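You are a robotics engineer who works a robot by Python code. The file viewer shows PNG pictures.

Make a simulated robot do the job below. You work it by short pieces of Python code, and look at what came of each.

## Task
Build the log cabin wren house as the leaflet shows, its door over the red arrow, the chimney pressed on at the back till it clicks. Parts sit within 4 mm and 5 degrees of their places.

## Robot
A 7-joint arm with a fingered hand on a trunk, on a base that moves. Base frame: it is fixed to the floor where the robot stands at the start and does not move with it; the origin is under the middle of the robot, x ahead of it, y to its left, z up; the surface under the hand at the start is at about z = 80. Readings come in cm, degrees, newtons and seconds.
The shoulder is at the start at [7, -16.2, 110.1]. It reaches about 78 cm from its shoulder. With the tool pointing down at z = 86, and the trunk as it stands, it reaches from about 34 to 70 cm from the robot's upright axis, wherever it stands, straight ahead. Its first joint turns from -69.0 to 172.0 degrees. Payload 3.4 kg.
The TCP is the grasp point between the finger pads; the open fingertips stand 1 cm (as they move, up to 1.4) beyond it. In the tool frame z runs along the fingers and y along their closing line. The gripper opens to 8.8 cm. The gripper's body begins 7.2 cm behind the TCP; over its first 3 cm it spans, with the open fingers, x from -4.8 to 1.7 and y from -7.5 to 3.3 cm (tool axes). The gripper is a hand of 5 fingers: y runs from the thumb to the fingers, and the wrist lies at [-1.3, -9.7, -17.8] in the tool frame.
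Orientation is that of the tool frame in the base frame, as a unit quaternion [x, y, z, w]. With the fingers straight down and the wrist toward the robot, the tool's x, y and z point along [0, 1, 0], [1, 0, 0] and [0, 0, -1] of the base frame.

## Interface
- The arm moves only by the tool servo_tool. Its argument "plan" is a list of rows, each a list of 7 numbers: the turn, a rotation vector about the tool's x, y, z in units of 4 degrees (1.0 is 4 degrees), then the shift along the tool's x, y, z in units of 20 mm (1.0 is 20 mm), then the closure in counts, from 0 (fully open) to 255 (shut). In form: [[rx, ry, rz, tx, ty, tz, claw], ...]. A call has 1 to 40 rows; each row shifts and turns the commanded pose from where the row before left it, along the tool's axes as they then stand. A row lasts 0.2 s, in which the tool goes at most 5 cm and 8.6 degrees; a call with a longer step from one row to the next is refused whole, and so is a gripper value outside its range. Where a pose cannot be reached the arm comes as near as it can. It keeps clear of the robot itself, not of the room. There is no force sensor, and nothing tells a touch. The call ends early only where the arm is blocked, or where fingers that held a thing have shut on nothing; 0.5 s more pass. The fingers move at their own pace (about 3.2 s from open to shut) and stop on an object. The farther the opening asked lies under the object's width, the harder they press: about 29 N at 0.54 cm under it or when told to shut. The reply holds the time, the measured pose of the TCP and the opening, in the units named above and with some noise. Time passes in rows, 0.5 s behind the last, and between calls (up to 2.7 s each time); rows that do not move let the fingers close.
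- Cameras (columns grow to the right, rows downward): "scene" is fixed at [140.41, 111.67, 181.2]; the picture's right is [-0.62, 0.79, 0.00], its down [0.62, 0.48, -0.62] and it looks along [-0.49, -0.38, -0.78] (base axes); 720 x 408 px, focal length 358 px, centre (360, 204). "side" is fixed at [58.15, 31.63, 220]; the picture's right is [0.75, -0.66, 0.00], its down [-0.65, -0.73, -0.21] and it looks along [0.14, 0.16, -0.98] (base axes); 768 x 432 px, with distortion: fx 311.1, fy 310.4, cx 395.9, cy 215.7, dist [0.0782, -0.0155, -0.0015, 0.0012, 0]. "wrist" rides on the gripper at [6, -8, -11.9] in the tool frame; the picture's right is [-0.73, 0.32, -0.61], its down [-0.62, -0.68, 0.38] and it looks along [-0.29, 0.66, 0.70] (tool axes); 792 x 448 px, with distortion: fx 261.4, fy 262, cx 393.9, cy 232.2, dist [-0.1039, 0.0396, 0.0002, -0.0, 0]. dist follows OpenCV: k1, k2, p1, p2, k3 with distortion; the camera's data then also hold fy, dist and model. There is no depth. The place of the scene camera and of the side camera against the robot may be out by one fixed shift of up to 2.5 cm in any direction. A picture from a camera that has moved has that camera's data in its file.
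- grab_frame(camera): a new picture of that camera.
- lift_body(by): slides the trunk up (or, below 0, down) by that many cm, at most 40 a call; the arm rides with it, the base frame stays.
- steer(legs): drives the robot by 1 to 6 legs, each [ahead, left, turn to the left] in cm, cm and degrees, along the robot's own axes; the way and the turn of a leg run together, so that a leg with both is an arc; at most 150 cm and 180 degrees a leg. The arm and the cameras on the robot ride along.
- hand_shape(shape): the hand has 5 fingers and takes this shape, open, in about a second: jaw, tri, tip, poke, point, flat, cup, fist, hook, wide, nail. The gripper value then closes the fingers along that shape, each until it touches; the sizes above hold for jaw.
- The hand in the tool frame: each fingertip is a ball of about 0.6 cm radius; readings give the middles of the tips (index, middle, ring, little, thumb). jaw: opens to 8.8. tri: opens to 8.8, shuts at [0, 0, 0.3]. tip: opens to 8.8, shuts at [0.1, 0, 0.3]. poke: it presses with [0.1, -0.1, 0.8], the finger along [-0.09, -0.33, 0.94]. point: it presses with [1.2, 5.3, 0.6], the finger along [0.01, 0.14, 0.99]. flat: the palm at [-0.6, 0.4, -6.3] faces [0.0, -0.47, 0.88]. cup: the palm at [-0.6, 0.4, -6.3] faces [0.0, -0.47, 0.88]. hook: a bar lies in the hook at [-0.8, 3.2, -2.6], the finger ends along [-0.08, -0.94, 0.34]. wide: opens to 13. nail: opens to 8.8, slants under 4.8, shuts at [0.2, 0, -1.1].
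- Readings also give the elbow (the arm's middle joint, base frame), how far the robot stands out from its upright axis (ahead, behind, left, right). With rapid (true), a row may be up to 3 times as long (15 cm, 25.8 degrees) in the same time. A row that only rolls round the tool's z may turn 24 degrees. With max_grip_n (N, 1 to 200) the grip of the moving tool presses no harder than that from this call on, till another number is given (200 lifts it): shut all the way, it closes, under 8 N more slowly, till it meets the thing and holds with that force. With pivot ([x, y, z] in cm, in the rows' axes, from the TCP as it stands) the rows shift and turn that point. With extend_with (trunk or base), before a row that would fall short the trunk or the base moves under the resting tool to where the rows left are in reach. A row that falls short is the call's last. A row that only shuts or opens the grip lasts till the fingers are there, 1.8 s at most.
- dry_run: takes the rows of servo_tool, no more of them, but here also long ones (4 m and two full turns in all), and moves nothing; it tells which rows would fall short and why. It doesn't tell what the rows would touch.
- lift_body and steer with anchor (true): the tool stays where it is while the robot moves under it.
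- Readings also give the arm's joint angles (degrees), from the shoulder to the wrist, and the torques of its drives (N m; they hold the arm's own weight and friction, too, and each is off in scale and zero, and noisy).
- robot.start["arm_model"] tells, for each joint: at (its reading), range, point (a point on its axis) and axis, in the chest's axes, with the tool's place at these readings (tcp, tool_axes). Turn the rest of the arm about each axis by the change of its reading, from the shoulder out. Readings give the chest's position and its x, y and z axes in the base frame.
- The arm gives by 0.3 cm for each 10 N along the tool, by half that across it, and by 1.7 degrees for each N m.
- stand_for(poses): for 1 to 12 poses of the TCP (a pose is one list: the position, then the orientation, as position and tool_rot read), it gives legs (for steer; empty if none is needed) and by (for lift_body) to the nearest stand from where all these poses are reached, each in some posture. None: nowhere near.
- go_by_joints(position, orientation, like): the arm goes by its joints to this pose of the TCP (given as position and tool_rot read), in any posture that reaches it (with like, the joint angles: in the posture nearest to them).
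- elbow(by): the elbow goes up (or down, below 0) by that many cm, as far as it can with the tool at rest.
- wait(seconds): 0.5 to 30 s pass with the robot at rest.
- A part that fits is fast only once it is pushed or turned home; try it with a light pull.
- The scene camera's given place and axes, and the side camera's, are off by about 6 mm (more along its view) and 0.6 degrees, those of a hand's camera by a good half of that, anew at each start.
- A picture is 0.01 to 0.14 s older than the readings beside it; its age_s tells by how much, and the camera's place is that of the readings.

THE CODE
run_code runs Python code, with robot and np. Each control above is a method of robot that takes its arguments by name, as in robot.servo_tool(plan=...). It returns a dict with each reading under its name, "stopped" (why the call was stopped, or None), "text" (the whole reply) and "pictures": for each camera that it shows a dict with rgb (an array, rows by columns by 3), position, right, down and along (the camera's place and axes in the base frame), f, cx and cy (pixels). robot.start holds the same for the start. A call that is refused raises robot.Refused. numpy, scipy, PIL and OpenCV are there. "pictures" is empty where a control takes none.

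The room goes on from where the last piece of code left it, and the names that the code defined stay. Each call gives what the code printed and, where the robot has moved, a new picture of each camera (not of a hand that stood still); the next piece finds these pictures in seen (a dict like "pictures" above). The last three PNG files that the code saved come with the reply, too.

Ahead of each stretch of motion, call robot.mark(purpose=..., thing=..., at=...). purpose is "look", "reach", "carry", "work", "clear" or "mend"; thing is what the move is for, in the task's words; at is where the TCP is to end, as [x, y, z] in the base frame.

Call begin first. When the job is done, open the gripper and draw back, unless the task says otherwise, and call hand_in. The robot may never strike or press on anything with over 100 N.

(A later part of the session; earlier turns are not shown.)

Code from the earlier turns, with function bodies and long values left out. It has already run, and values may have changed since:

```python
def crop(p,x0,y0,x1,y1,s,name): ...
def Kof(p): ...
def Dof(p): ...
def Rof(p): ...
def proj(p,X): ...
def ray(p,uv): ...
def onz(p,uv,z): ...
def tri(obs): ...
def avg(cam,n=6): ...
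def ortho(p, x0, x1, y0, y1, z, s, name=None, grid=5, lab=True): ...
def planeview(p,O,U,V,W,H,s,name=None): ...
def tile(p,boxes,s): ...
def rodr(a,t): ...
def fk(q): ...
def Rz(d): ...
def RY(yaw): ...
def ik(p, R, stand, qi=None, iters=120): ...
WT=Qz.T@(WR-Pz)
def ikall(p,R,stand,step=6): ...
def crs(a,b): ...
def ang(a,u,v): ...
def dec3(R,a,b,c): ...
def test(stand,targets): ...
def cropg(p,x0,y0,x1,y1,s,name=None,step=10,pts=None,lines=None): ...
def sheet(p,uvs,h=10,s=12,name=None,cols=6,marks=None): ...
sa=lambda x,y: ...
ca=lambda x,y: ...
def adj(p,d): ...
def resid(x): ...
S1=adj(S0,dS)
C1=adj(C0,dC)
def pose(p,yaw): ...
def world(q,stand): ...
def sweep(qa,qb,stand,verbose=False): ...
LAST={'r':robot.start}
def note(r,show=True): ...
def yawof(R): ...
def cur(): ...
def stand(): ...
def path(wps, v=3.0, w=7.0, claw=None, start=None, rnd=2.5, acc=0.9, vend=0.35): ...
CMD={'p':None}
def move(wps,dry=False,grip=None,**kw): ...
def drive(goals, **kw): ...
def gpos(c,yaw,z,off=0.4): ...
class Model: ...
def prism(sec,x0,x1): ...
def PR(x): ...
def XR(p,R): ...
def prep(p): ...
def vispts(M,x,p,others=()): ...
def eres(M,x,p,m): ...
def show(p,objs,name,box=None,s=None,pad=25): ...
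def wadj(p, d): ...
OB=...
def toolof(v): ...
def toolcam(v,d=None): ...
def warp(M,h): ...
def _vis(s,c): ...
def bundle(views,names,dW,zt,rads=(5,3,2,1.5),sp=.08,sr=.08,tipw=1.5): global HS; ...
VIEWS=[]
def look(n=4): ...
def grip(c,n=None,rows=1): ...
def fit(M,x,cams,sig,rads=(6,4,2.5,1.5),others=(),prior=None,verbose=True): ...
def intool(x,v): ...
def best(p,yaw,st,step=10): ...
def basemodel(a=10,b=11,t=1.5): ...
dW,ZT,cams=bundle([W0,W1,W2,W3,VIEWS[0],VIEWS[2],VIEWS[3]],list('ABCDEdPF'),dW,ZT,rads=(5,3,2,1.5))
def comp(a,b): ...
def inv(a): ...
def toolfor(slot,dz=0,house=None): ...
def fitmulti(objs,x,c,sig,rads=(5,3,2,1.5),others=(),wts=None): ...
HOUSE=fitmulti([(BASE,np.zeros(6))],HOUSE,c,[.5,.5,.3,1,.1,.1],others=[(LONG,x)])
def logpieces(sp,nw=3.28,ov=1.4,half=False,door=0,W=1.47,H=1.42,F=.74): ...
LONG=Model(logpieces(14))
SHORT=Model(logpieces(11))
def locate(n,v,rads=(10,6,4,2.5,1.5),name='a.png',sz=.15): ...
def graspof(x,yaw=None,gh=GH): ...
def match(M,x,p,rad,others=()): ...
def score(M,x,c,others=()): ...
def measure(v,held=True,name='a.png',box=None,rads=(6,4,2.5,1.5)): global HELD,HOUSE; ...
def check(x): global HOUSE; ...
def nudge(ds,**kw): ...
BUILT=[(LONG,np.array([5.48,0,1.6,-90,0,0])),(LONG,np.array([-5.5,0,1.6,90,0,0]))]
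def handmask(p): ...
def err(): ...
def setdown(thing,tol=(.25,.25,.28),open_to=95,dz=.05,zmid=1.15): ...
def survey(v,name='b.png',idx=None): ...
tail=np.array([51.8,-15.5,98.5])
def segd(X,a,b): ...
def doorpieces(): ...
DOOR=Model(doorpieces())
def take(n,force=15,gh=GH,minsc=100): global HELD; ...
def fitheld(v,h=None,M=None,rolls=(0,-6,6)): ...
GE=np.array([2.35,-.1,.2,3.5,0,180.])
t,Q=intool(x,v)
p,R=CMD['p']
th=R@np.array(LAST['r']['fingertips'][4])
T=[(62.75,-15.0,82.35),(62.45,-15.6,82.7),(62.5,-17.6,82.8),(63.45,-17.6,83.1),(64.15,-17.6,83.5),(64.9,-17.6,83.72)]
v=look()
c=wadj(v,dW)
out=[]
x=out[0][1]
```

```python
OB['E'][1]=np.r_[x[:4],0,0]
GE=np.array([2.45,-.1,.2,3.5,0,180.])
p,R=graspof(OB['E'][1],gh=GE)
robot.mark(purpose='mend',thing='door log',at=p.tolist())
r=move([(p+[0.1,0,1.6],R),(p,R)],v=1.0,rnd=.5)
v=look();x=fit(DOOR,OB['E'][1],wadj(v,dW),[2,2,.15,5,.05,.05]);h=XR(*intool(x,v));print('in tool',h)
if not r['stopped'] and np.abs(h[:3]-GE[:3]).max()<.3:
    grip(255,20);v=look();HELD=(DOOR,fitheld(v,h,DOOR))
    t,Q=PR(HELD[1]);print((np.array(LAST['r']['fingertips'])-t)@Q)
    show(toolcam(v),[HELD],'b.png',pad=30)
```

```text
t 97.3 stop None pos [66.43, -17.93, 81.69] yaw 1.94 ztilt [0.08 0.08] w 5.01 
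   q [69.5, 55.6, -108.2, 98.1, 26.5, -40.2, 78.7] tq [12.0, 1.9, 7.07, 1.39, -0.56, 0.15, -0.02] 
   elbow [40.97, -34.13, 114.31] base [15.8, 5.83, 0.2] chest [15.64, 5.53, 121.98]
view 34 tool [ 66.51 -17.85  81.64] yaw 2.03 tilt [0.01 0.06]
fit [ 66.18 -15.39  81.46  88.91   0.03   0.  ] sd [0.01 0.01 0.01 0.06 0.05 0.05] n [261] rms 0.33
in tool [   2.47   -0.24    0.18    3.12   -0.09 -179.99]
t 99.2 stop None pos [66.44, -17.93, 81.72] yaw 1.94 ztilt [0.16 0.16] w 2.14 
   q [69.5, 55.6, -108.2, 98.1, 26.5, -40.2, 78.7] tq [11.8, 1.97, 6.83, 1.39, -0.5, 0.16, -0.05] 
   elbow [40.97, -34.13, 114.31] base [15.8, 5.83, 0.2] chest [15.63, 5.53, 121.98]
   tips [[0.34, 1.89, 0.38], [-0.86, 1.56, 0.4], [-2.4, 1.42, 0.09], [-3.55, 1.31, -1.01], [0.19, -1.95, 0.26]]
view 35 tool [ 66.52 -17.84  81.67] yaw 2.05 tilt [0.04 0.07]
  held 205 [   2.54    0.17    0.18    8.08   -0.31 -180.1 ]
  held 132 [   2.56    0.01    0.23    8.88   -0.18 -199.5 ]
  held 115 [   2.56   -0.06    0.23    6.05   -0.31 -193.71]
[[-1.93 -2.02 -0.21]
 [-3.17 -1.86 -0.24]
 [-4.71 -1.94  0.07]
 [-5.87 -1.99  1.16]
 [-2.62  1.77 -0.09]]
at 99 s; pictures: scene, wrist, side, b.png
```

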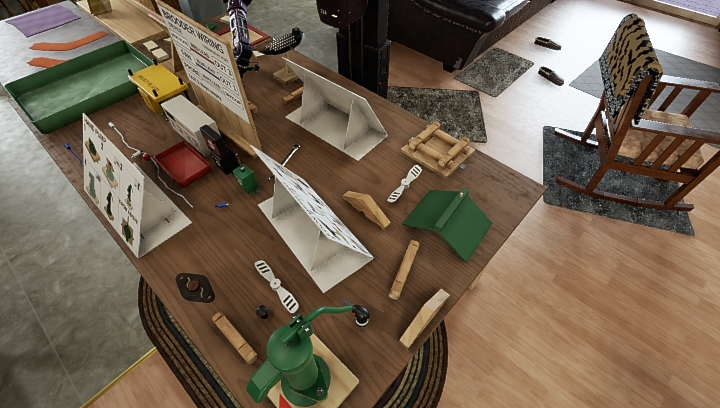

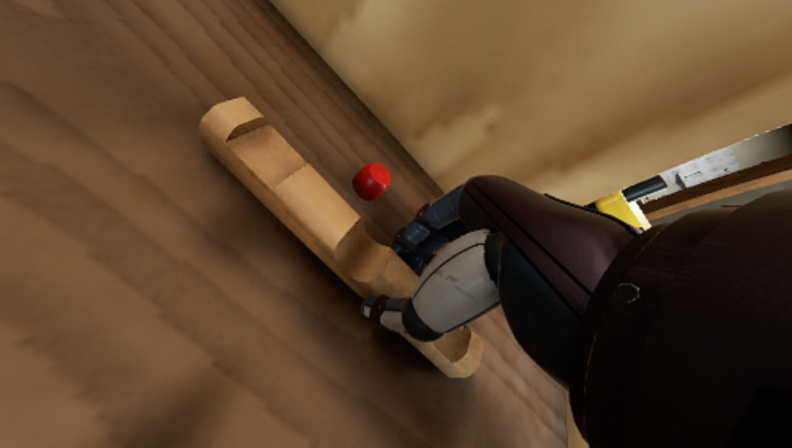

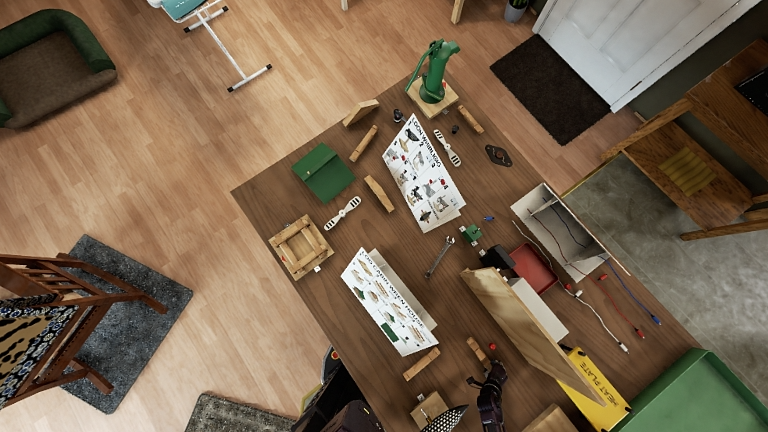

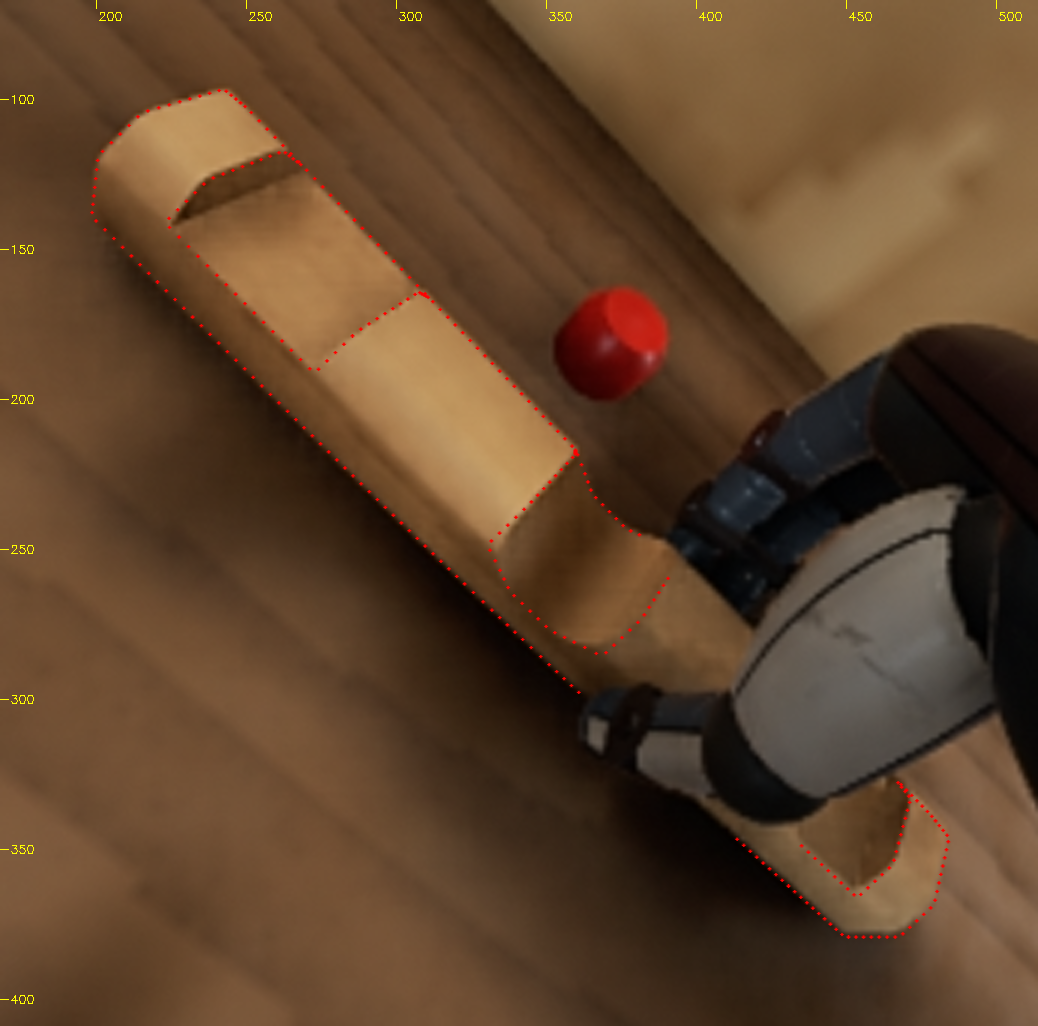

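```python
SLOT=[-5.52,-.02,4.68,90,0,0]
robot.mark(purpose='carry',thing='door log',at=toolfor(SLOT)[0].tolist())
p=CMD['p'][0]
r=move([(p+[.4,0,8],None),(p+[.4,1,24],2),((63,-11,113),2)],v=3.2)
v=look();HELD=(DOOR,fitheld(v));show(toolcam(v),[HELD],'b.png',pad=30)
if not r['stopped'] and abs(HELD[1][4])<5 and score(DOOR,HELD[1],toolcam(v))>130:
    drive([(-12,85,0)])
    measure(look())
```

```text
t 102.4 stop None pos [62.72, -11.01, 113.04] yaw 1.94 ztilt [0.16 0.  ] w 2.15 
   q [119.1, 57.8, -106.2, 124.9, 73.1, -73.1, 68.8] tq [11.02, -3.15, 6.89, -1.35, -0.64, 0.26, -0.07] 
   elbow [39.49, -34.86, 130.59] base [15.8, 5.83, 0.2] chest [15.65, 5.54, 122.13]
view 36 tool [ 62.91 -10.95 113.01] yaw 2.00 tilt [0.16 0.14]
  held 200 [   2.44    0.03    0.24    4.4    -1.21 -179.63]
  held 200 [   2.43    0.03    0.24    4.4    -1.21 -179.64]
  held 200 [   2.44    0.03    0.24    4.4    -1.21 -179.52]
legs [[-27.5, 79.5, -0.3]]
t 107.2 stop None pos [35.25, 67.26, 113.08] yaw 2.11 ztilt [0.16 0.  ] w 2.15 
   q [118.9, 57.7, -106.1, 124.9, 73.0, -73.0, 68.8] tq [11.45, -3.23, 7.2, -0.94, -0.72, 0.25, -0.05] 
   elbow [11.78, 43.27, 130.78] base [-12.14, 83.84, 0.6] chest [-12.01, 83.84, 122.2]
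view 37 tool [ 35.35  67.21 112.84] yaw 2.09 tilt [ 0.04 -0.03]
  held 217 [   2.43    0.04    0.24    4.36   -1.32 -179.63]
  held 217 [   2.43    0.04    0.24    4.35   -1.33 -179.61]
  held 217 [   2.43    0.04    0.24    4.35   -1.32 -179.6 ]
house [39.14 70.62 81.36 -4.79  0.02 -0.06] sd [0.01 0.01 0.03 0.06 0.09 0.09] n [565, 212, 218, 289, 298] rms 0.32
held in house frame [-3.75 -1.33 31.24 92.53  1.29  0.31]
at 107 s; pictures: scene, wrist, side, b.png, a.png
```

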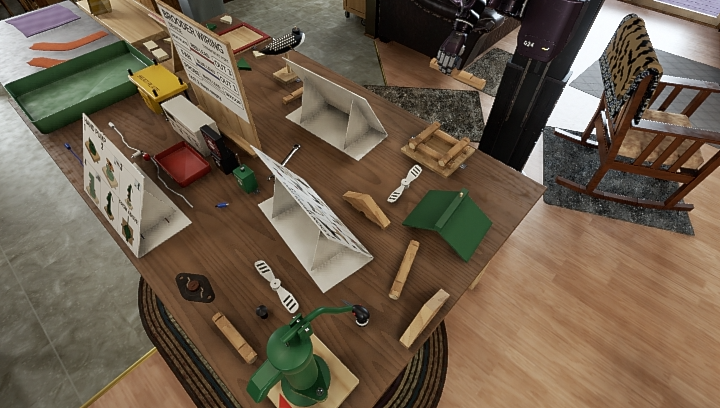

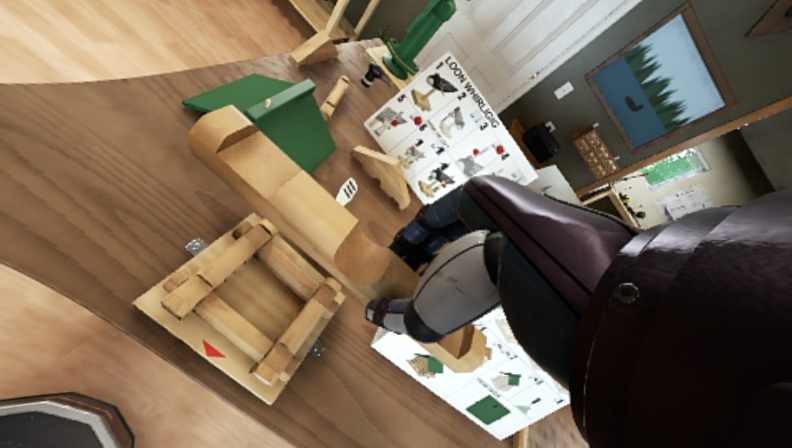

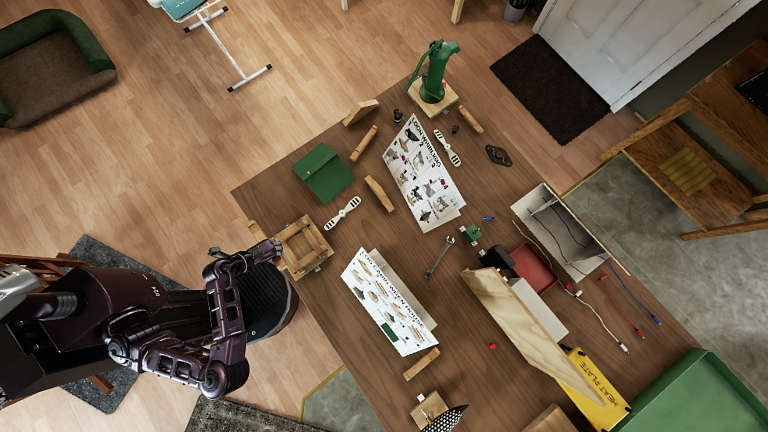

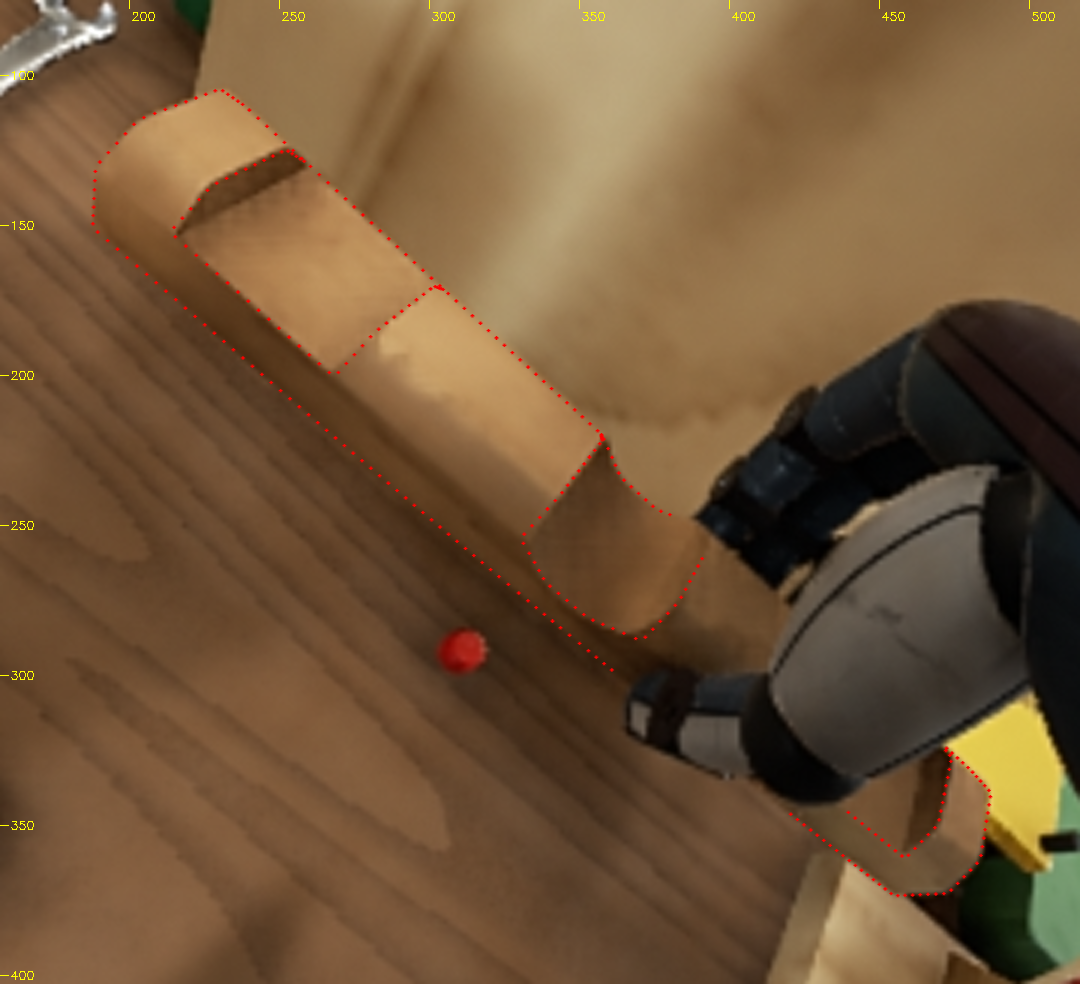

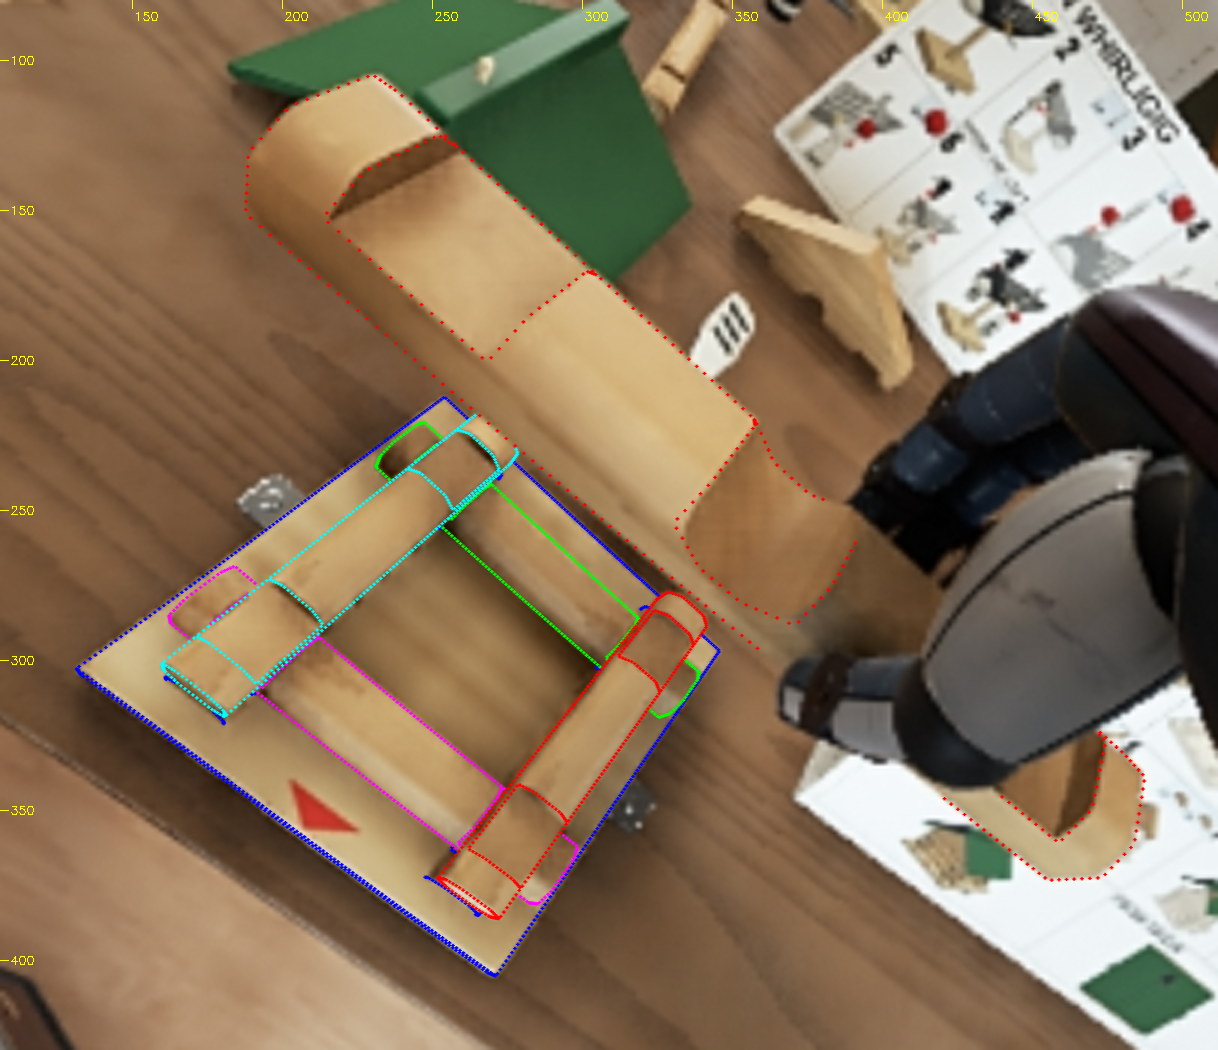

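```python
BUILT[2]=(SHORT,np.array([0,6.96,3.15,180.1,0,0]));BUILT[3]=(SHORT,np.array([.05,-7.06,3.15,180.4,0,0]))
HOUSE0=np.array([39.16,70.74,81.52,-4.68,0,0]);HOUSE=(HOUSE0+np.r_[HOUSE[:4],0,0])/2
SLOT=[-5.5,-.06,4.68,90,0,0];p,R=toolfor(SLOT,1.7)
move([(p+[0,0,6],R),(p,R)],v=3.5)
measure(look())
```

```text
t 109.8 stop None pos [33.56, 68.76, 88.08] yaw -0.34 ztilt [0.9  1.54] w 2.05 
   q [83.8, 51.1, -119.9, 121.9, 23.5, -61.2, 99.3] tq [11.71, 0.38, 6.64, 1.86, -0.8, -0.12, 0.0] 
   elbow [16.31, 45.53, 118.33] base [-12.14, 83.84, 0.6] chest [-12.0, 83.82, 122.2]
view 38 tool [33.67 68.94 88.11] yaw -0.32 tilt [0.75 1.52]
  held 224 [   2.43   -0.1     0.3     2.54   -1.99 -179.86]
  held 224 [   2.43   -0.1     0.3     2.54   -1.99 -179.88]
  held 224 [   2.43   -0.1     0.3     2.53   -1.98 -179.87]
house [39.21 70.91 81.54 -4.76  0.02  0.02] sd [0.01 0.01 0.01 0.04 0.06 0.07] n [330, 126, 90, 242, 87] rms 0.38
held in house frame [-5.64  0.01  6.33 91.89  0.45 -0.55]
at 110 s; pictures: scene, wrist, side, a.png
```

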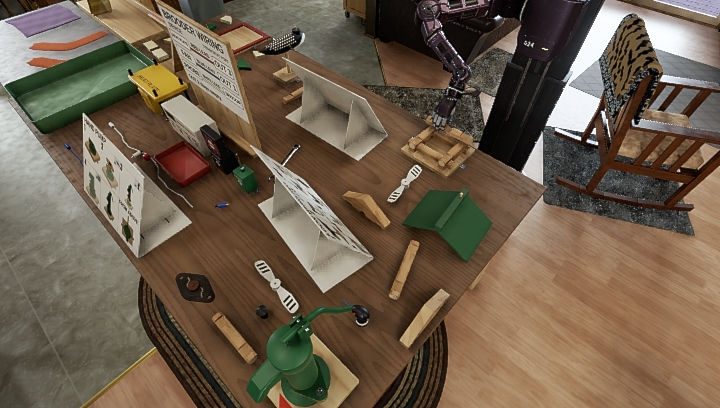

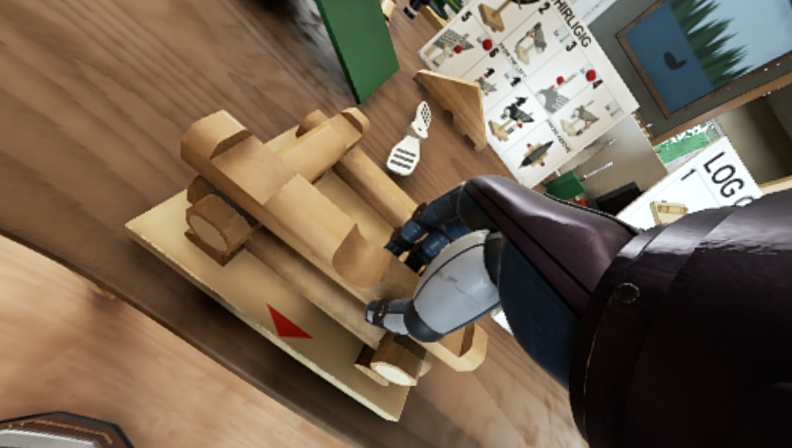

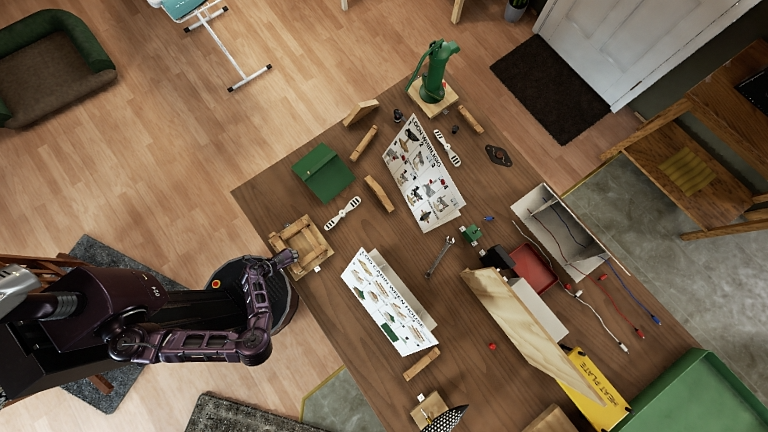

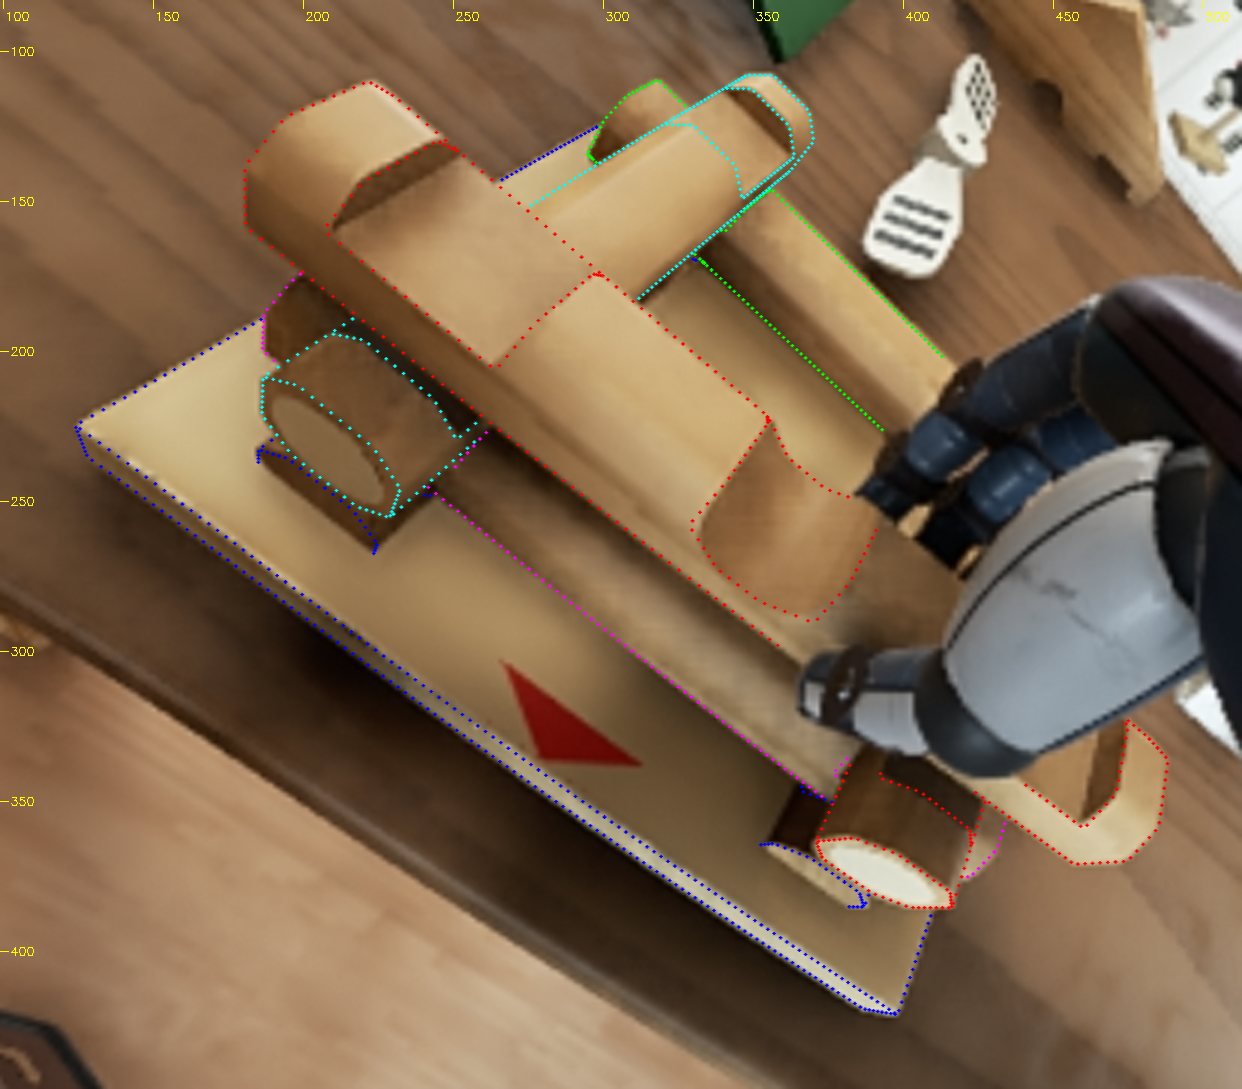

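```python
ok=setdown('door log')
```

```text
t 110.5 stop None pos [33.73, 68.75, 87.58] yaw -2.35 ztilt [0.2  1.78] w 2.05 
   q [82.7, 50.5, -119.4, 121.0, 24.0, -62.0, 100.8] tq [11.27, 0.23, 6.8, 1.3, -0.79, -0.16, -0.01] 
   elbow [16.1, 45.66, 118.05] base [-12.14, 83.84, 0.6] chest [-12.0, 83.82, 122.2]
view 39 tool [33.66 68.75 87.5 ] yaw -2.29 tilt [0.13 1.82]
  held 220 [   2.44   -0.09    0.3     2.69   -2.   -180.04]
  held 220 [   2.44   -0.09    0.3     2.69   -2.   -180.05]
  held 219 [   2.44   -0.09    0.3     2.68   -1.99 -179.81]
house [39.2  70.78 81.49 -4.65  0.05  0.03] sd [0.01 0.01 0.01 0.03 0.06 0.07] n [338, 128, 88, 248, 76] rms 0.40
held in house frame [-5.54 -0.03  5.79 89.68  0.21 -0.07]
t 111.5 stop None pos [33.84, 68.57, 86.56] yaw -1.94 ztilt [-0.05  2.03] w 2.05 
   q [81.2, 50.2, -119.4, 119.3, 22.8, -60.5, 100.9] tq [11.73, 0.4, 6.93, 1.62, -0.8, -0.02, -0.03] 
   elbow [16.51, 46.04, 117.5] base [-12.14, 83.84, 0.6] chest [-12.0, 83.82, 122.2]
view 40 tool [33.78 68.63 86.46] yaw -2.01 tilt [-0.11  2.07]
  held 208 [   2.44   -0.08    0.3     2.63   -1.93 -180.07]
  held 208 [   2.44   -0.08    0.3     2.63   -1.93 -180.08]
  held 208 [   2.44   -0.08    0.3     2.63   -1.93 -180.09]
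house [39.23 70.71 81.52 -4.67  0.09  0.04] sd [0.   0.01 0.01 0.03 0.05 0.07] n [341, 132, 78, 239, 66] rms 0.38
held in house frame [-5.46 -0.07  4.71 90.03 -0.09  0.11]
t 112.7 stop None pos [33.84, 68.57, 86.58] yaw -1.94 ztilt [-0.05  2.03] w 5.74 
   q [81.2, 50.2, -119.4, 119.3, 22.8, -60.5, 100.9] tq [11.67, 0.7, 6.39, 1.87, -0.65, -0.05, -0.07] 
   elbow [16.51, 46.04, 117.5] base [-12.14, 83.84, 0.6] chest [-12.0, 83.82, 122.2]
   tips [[0.53, 3.44, 0.43], [-1.0, 3.41, 0.31], [-2.27, 3.38, -0.04], [-3.62, 3.35, -0.97], [0.07, -3.5, 0.3]]
view 41 tool [33.78 68.63 86.48] yaw -1.99 tilt [-0.08  2.09]
fit [33.73 71.09 86.2  85.66  0.07  0.21] sd [0.01 0.01 0.01 0.08 0.12 0.42] n [282] rms 0.35
house [39.22 70.71 81.53 -4.69  0.07  0.06] sd [0.01 0.01 0.01 0.03 0.05 0.07] n [334, 127, 61, 245, 52] rms 0.37
placed at [-5.52 -0.06  4.66 90.35  0.13  0.14]
at 113 s; pictures: scene, wrist, side, b.png, a.png
```

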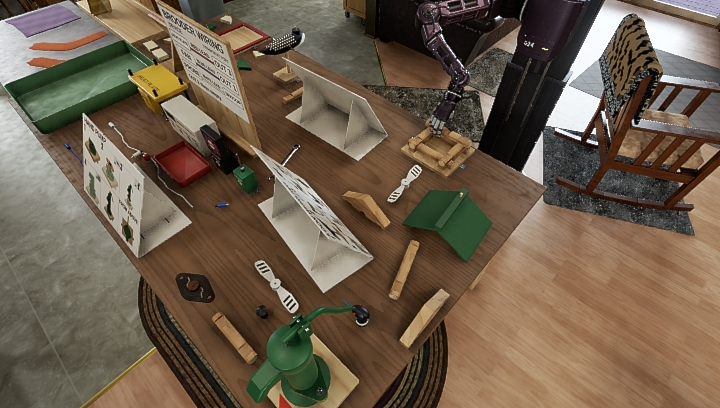

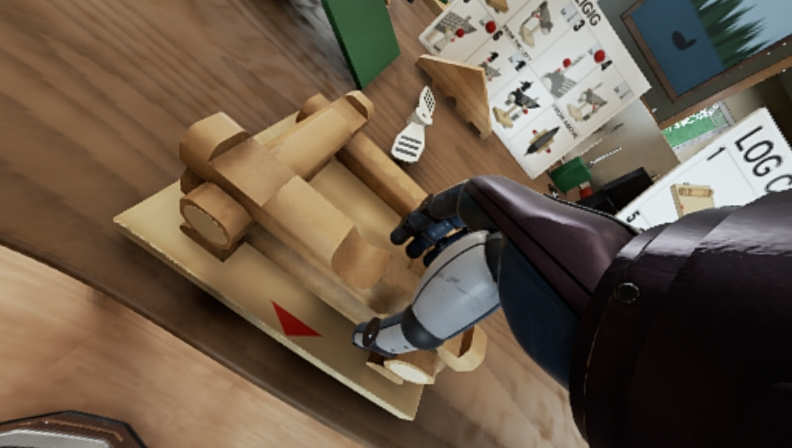

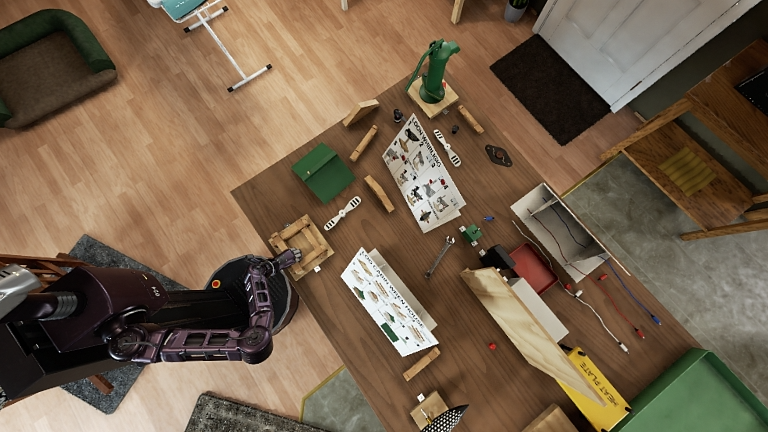

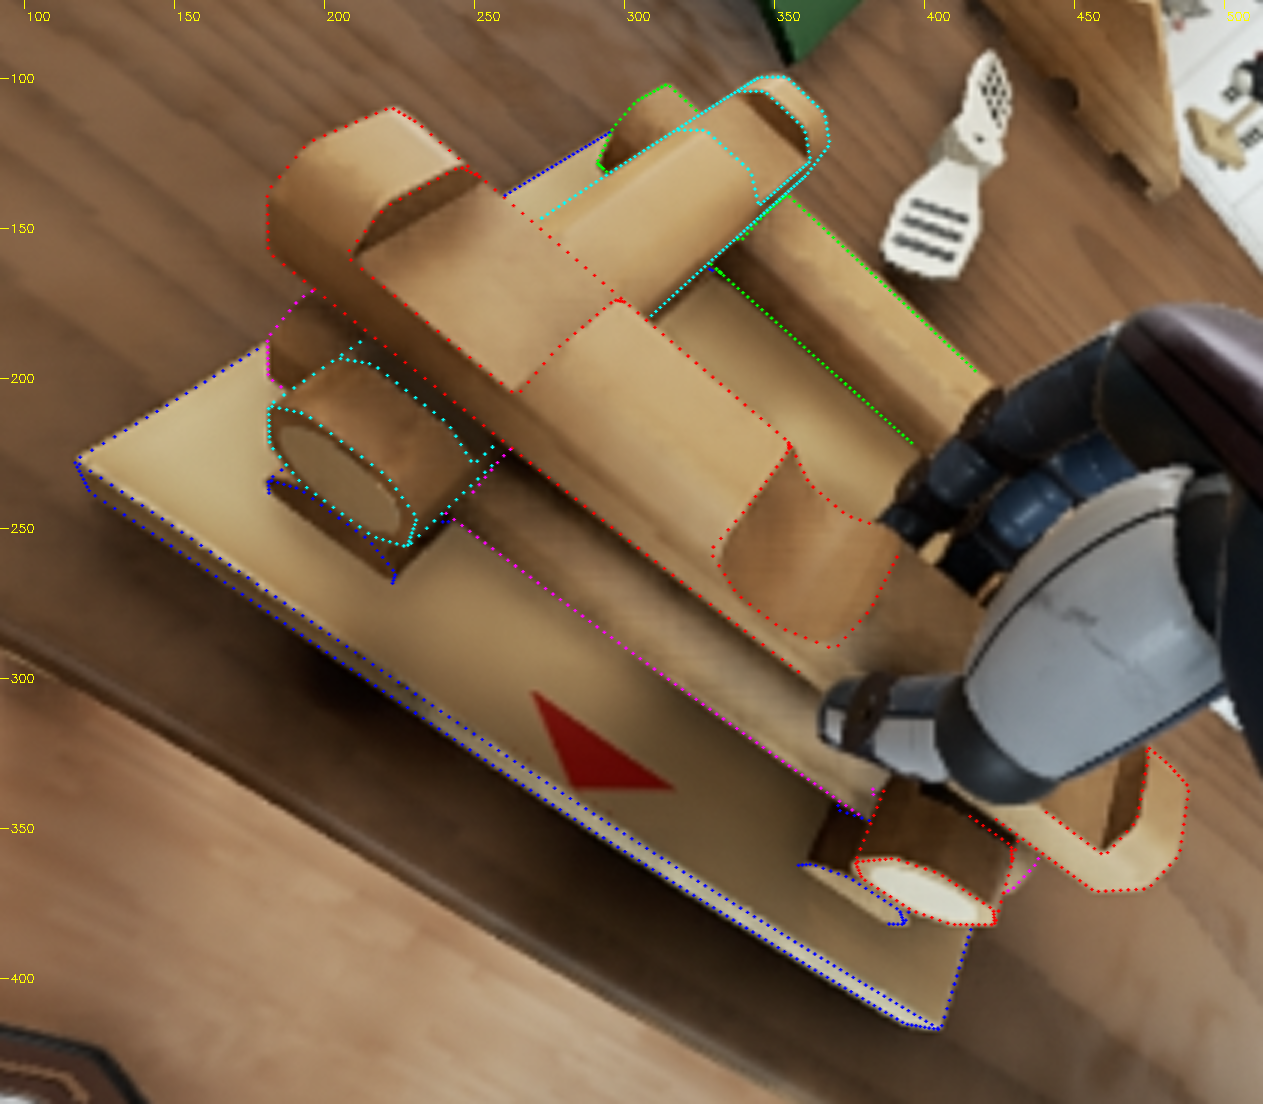

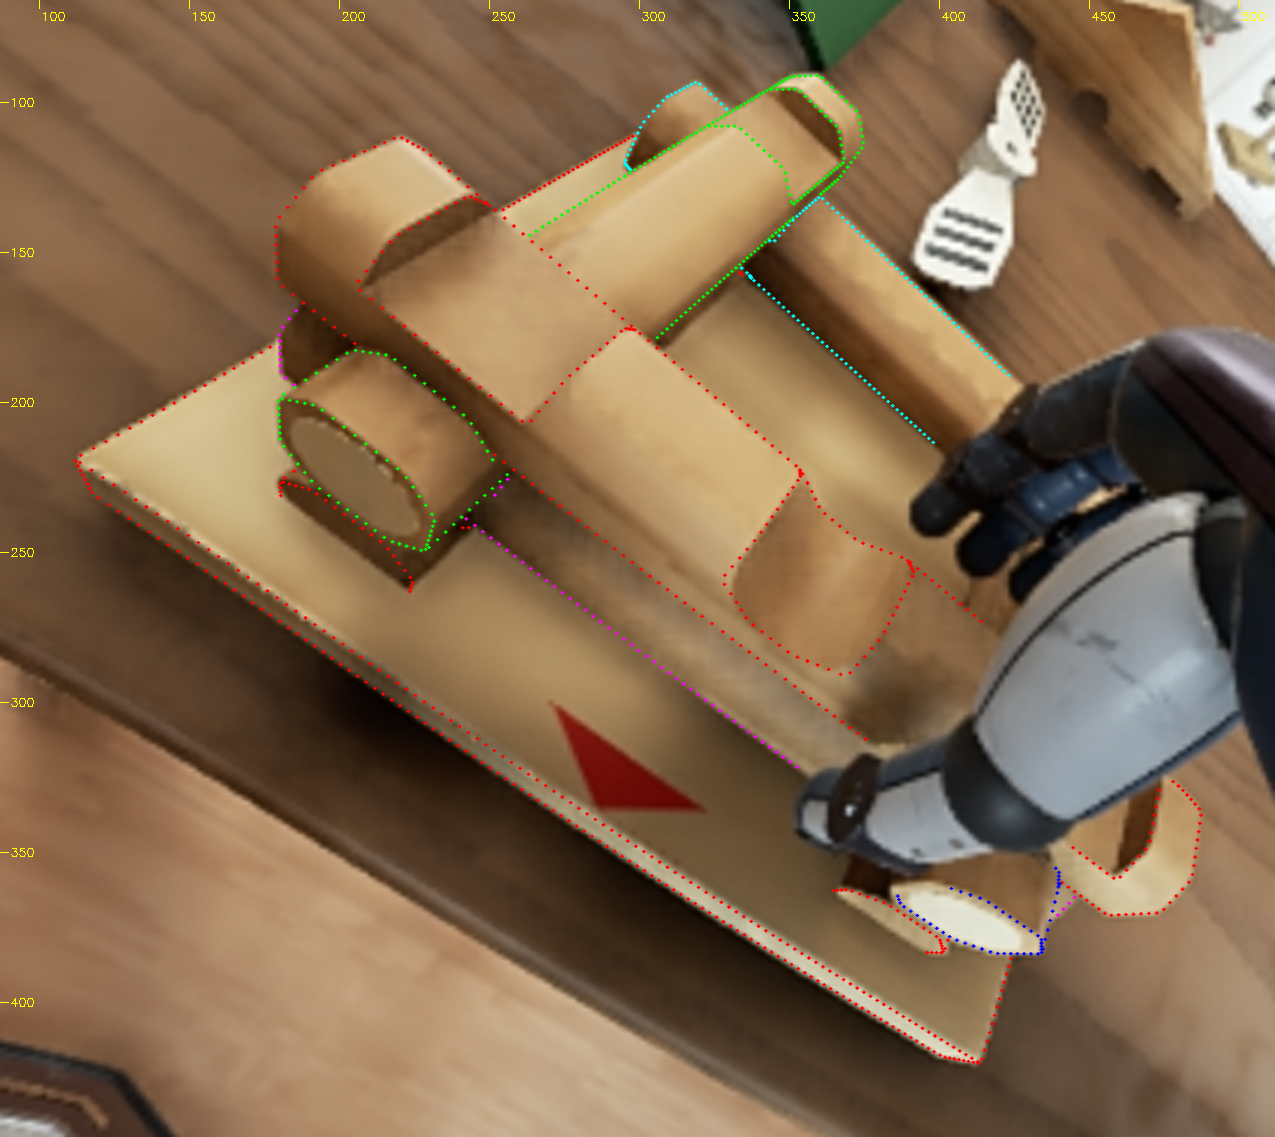

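```python
print(onz(C1,[(470,289),(475,289)],0),onz(wadj(VIEWS[12],dW),[(106,295),(112,290)],0))
cropg(VIEWS[12],20,230,160,320,8,'a.png')
def gablepieces(door=False,L=10.05,W=1.47,e=1.75,Hh=8.75):
    top=lambda x:e+(Hh-e)*(1-abs(x)/L)
    xs=[(0,.5,1.3,1.3),(.5,1.0,1.3,.95),(1.0,1.4,.95,0),(1.4,5.36,0,0)] if door else [(0,5.36,0,0)]
    xs+=[(5.36,8.64,.72,.72),(8.64,L,0,0)];ps=[]
    for a,b,za,zb in xs:
        for s in (1,-1): ps.append(np.array([(s*x,y,z) for y in (-W,W) for x,z in ((a,za),(b,zb),(b,top(b)),(a,top(a)))]))
    return ps
GAB1=Model(gablepieces(True));GAB2=Model(gablepieces())
OB['1']=[GAB1,[80.7,66.1,80.15,86,0,0]];OB['2']=[GAB2,[100.3,102.8,80.15,-2,0,0]];OB['G']=[LONG,[91.5,90,81.55,13.5,0,0]];OB['H']=[SHORT,[137.5,65,81.55,86,0,0]]
prep(S1);prep(C1);c3=wadj(VIEWS[3],dW);c37=wadj(VIEWS[37],dW)
OB['G'][1]=fit(LONG,OB['G'][1],[S1,C1,c3],[2,2,.05,5,.05,.05],rads=(3,2,1.5))
OB['H'][1]=fit(SHORT,OB['H'][1],[S1,C1],[2,2,.05,5,.05,.05],rads=(3,2,1.5))
OB['2'][1]=fit(GAB2,OB['2'][1],[S1,C1,c3],[2,2,.05,5,.05,.05],rads=(3,2,1.5))
cs=[wadj(VIEWS[i],dW) for i in (3,5,13,41,27)]
OB['1'][1]=fit(GAB1,OB['1'][1],cs,[2,2,.05,5,.05,.05],rads=(4,3,2,1.5))
show(cs[1],[OB['1']],'b.png');show(C1,[OB[n] for n in 'GH12'],'c.png');
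```

```text
[[ 38.84 106.34   0.  ]
 [ 37.17 108.46   0.  ]] [[ 33.84 101.85   0.  ]
 [ 35.31 101.92   0.  ]]
fit [91.64 89.91 81.53 14.42  0.   -0.  ] sd [0.06 0.03 0.04 0.28 0.05 0.05] n [361, 364, 302] rms 0.24
fit [137.52  65.08  81.53  84.93  -0.     0.  ] sd [0.04 0.06 0.05 0.41 0.05 0.05] n [278, 304] rms 0.18
fit [100.32 102.83  80.15  -3.94   0.     0.  ] sd [0.08 0.02 0.04 0.23 0.05 0.05] n [397, 396, 293] rms 0.20
fit [80.78 66.52 80.02 85.37 -0.01 -0.01] sd [0.05 0.02 0.02 0.31 0.05 0.05] n [338, 335, 365, 358, 367] rms 0.29
at 113 s; pictures: a.png, b.png, c.png
```

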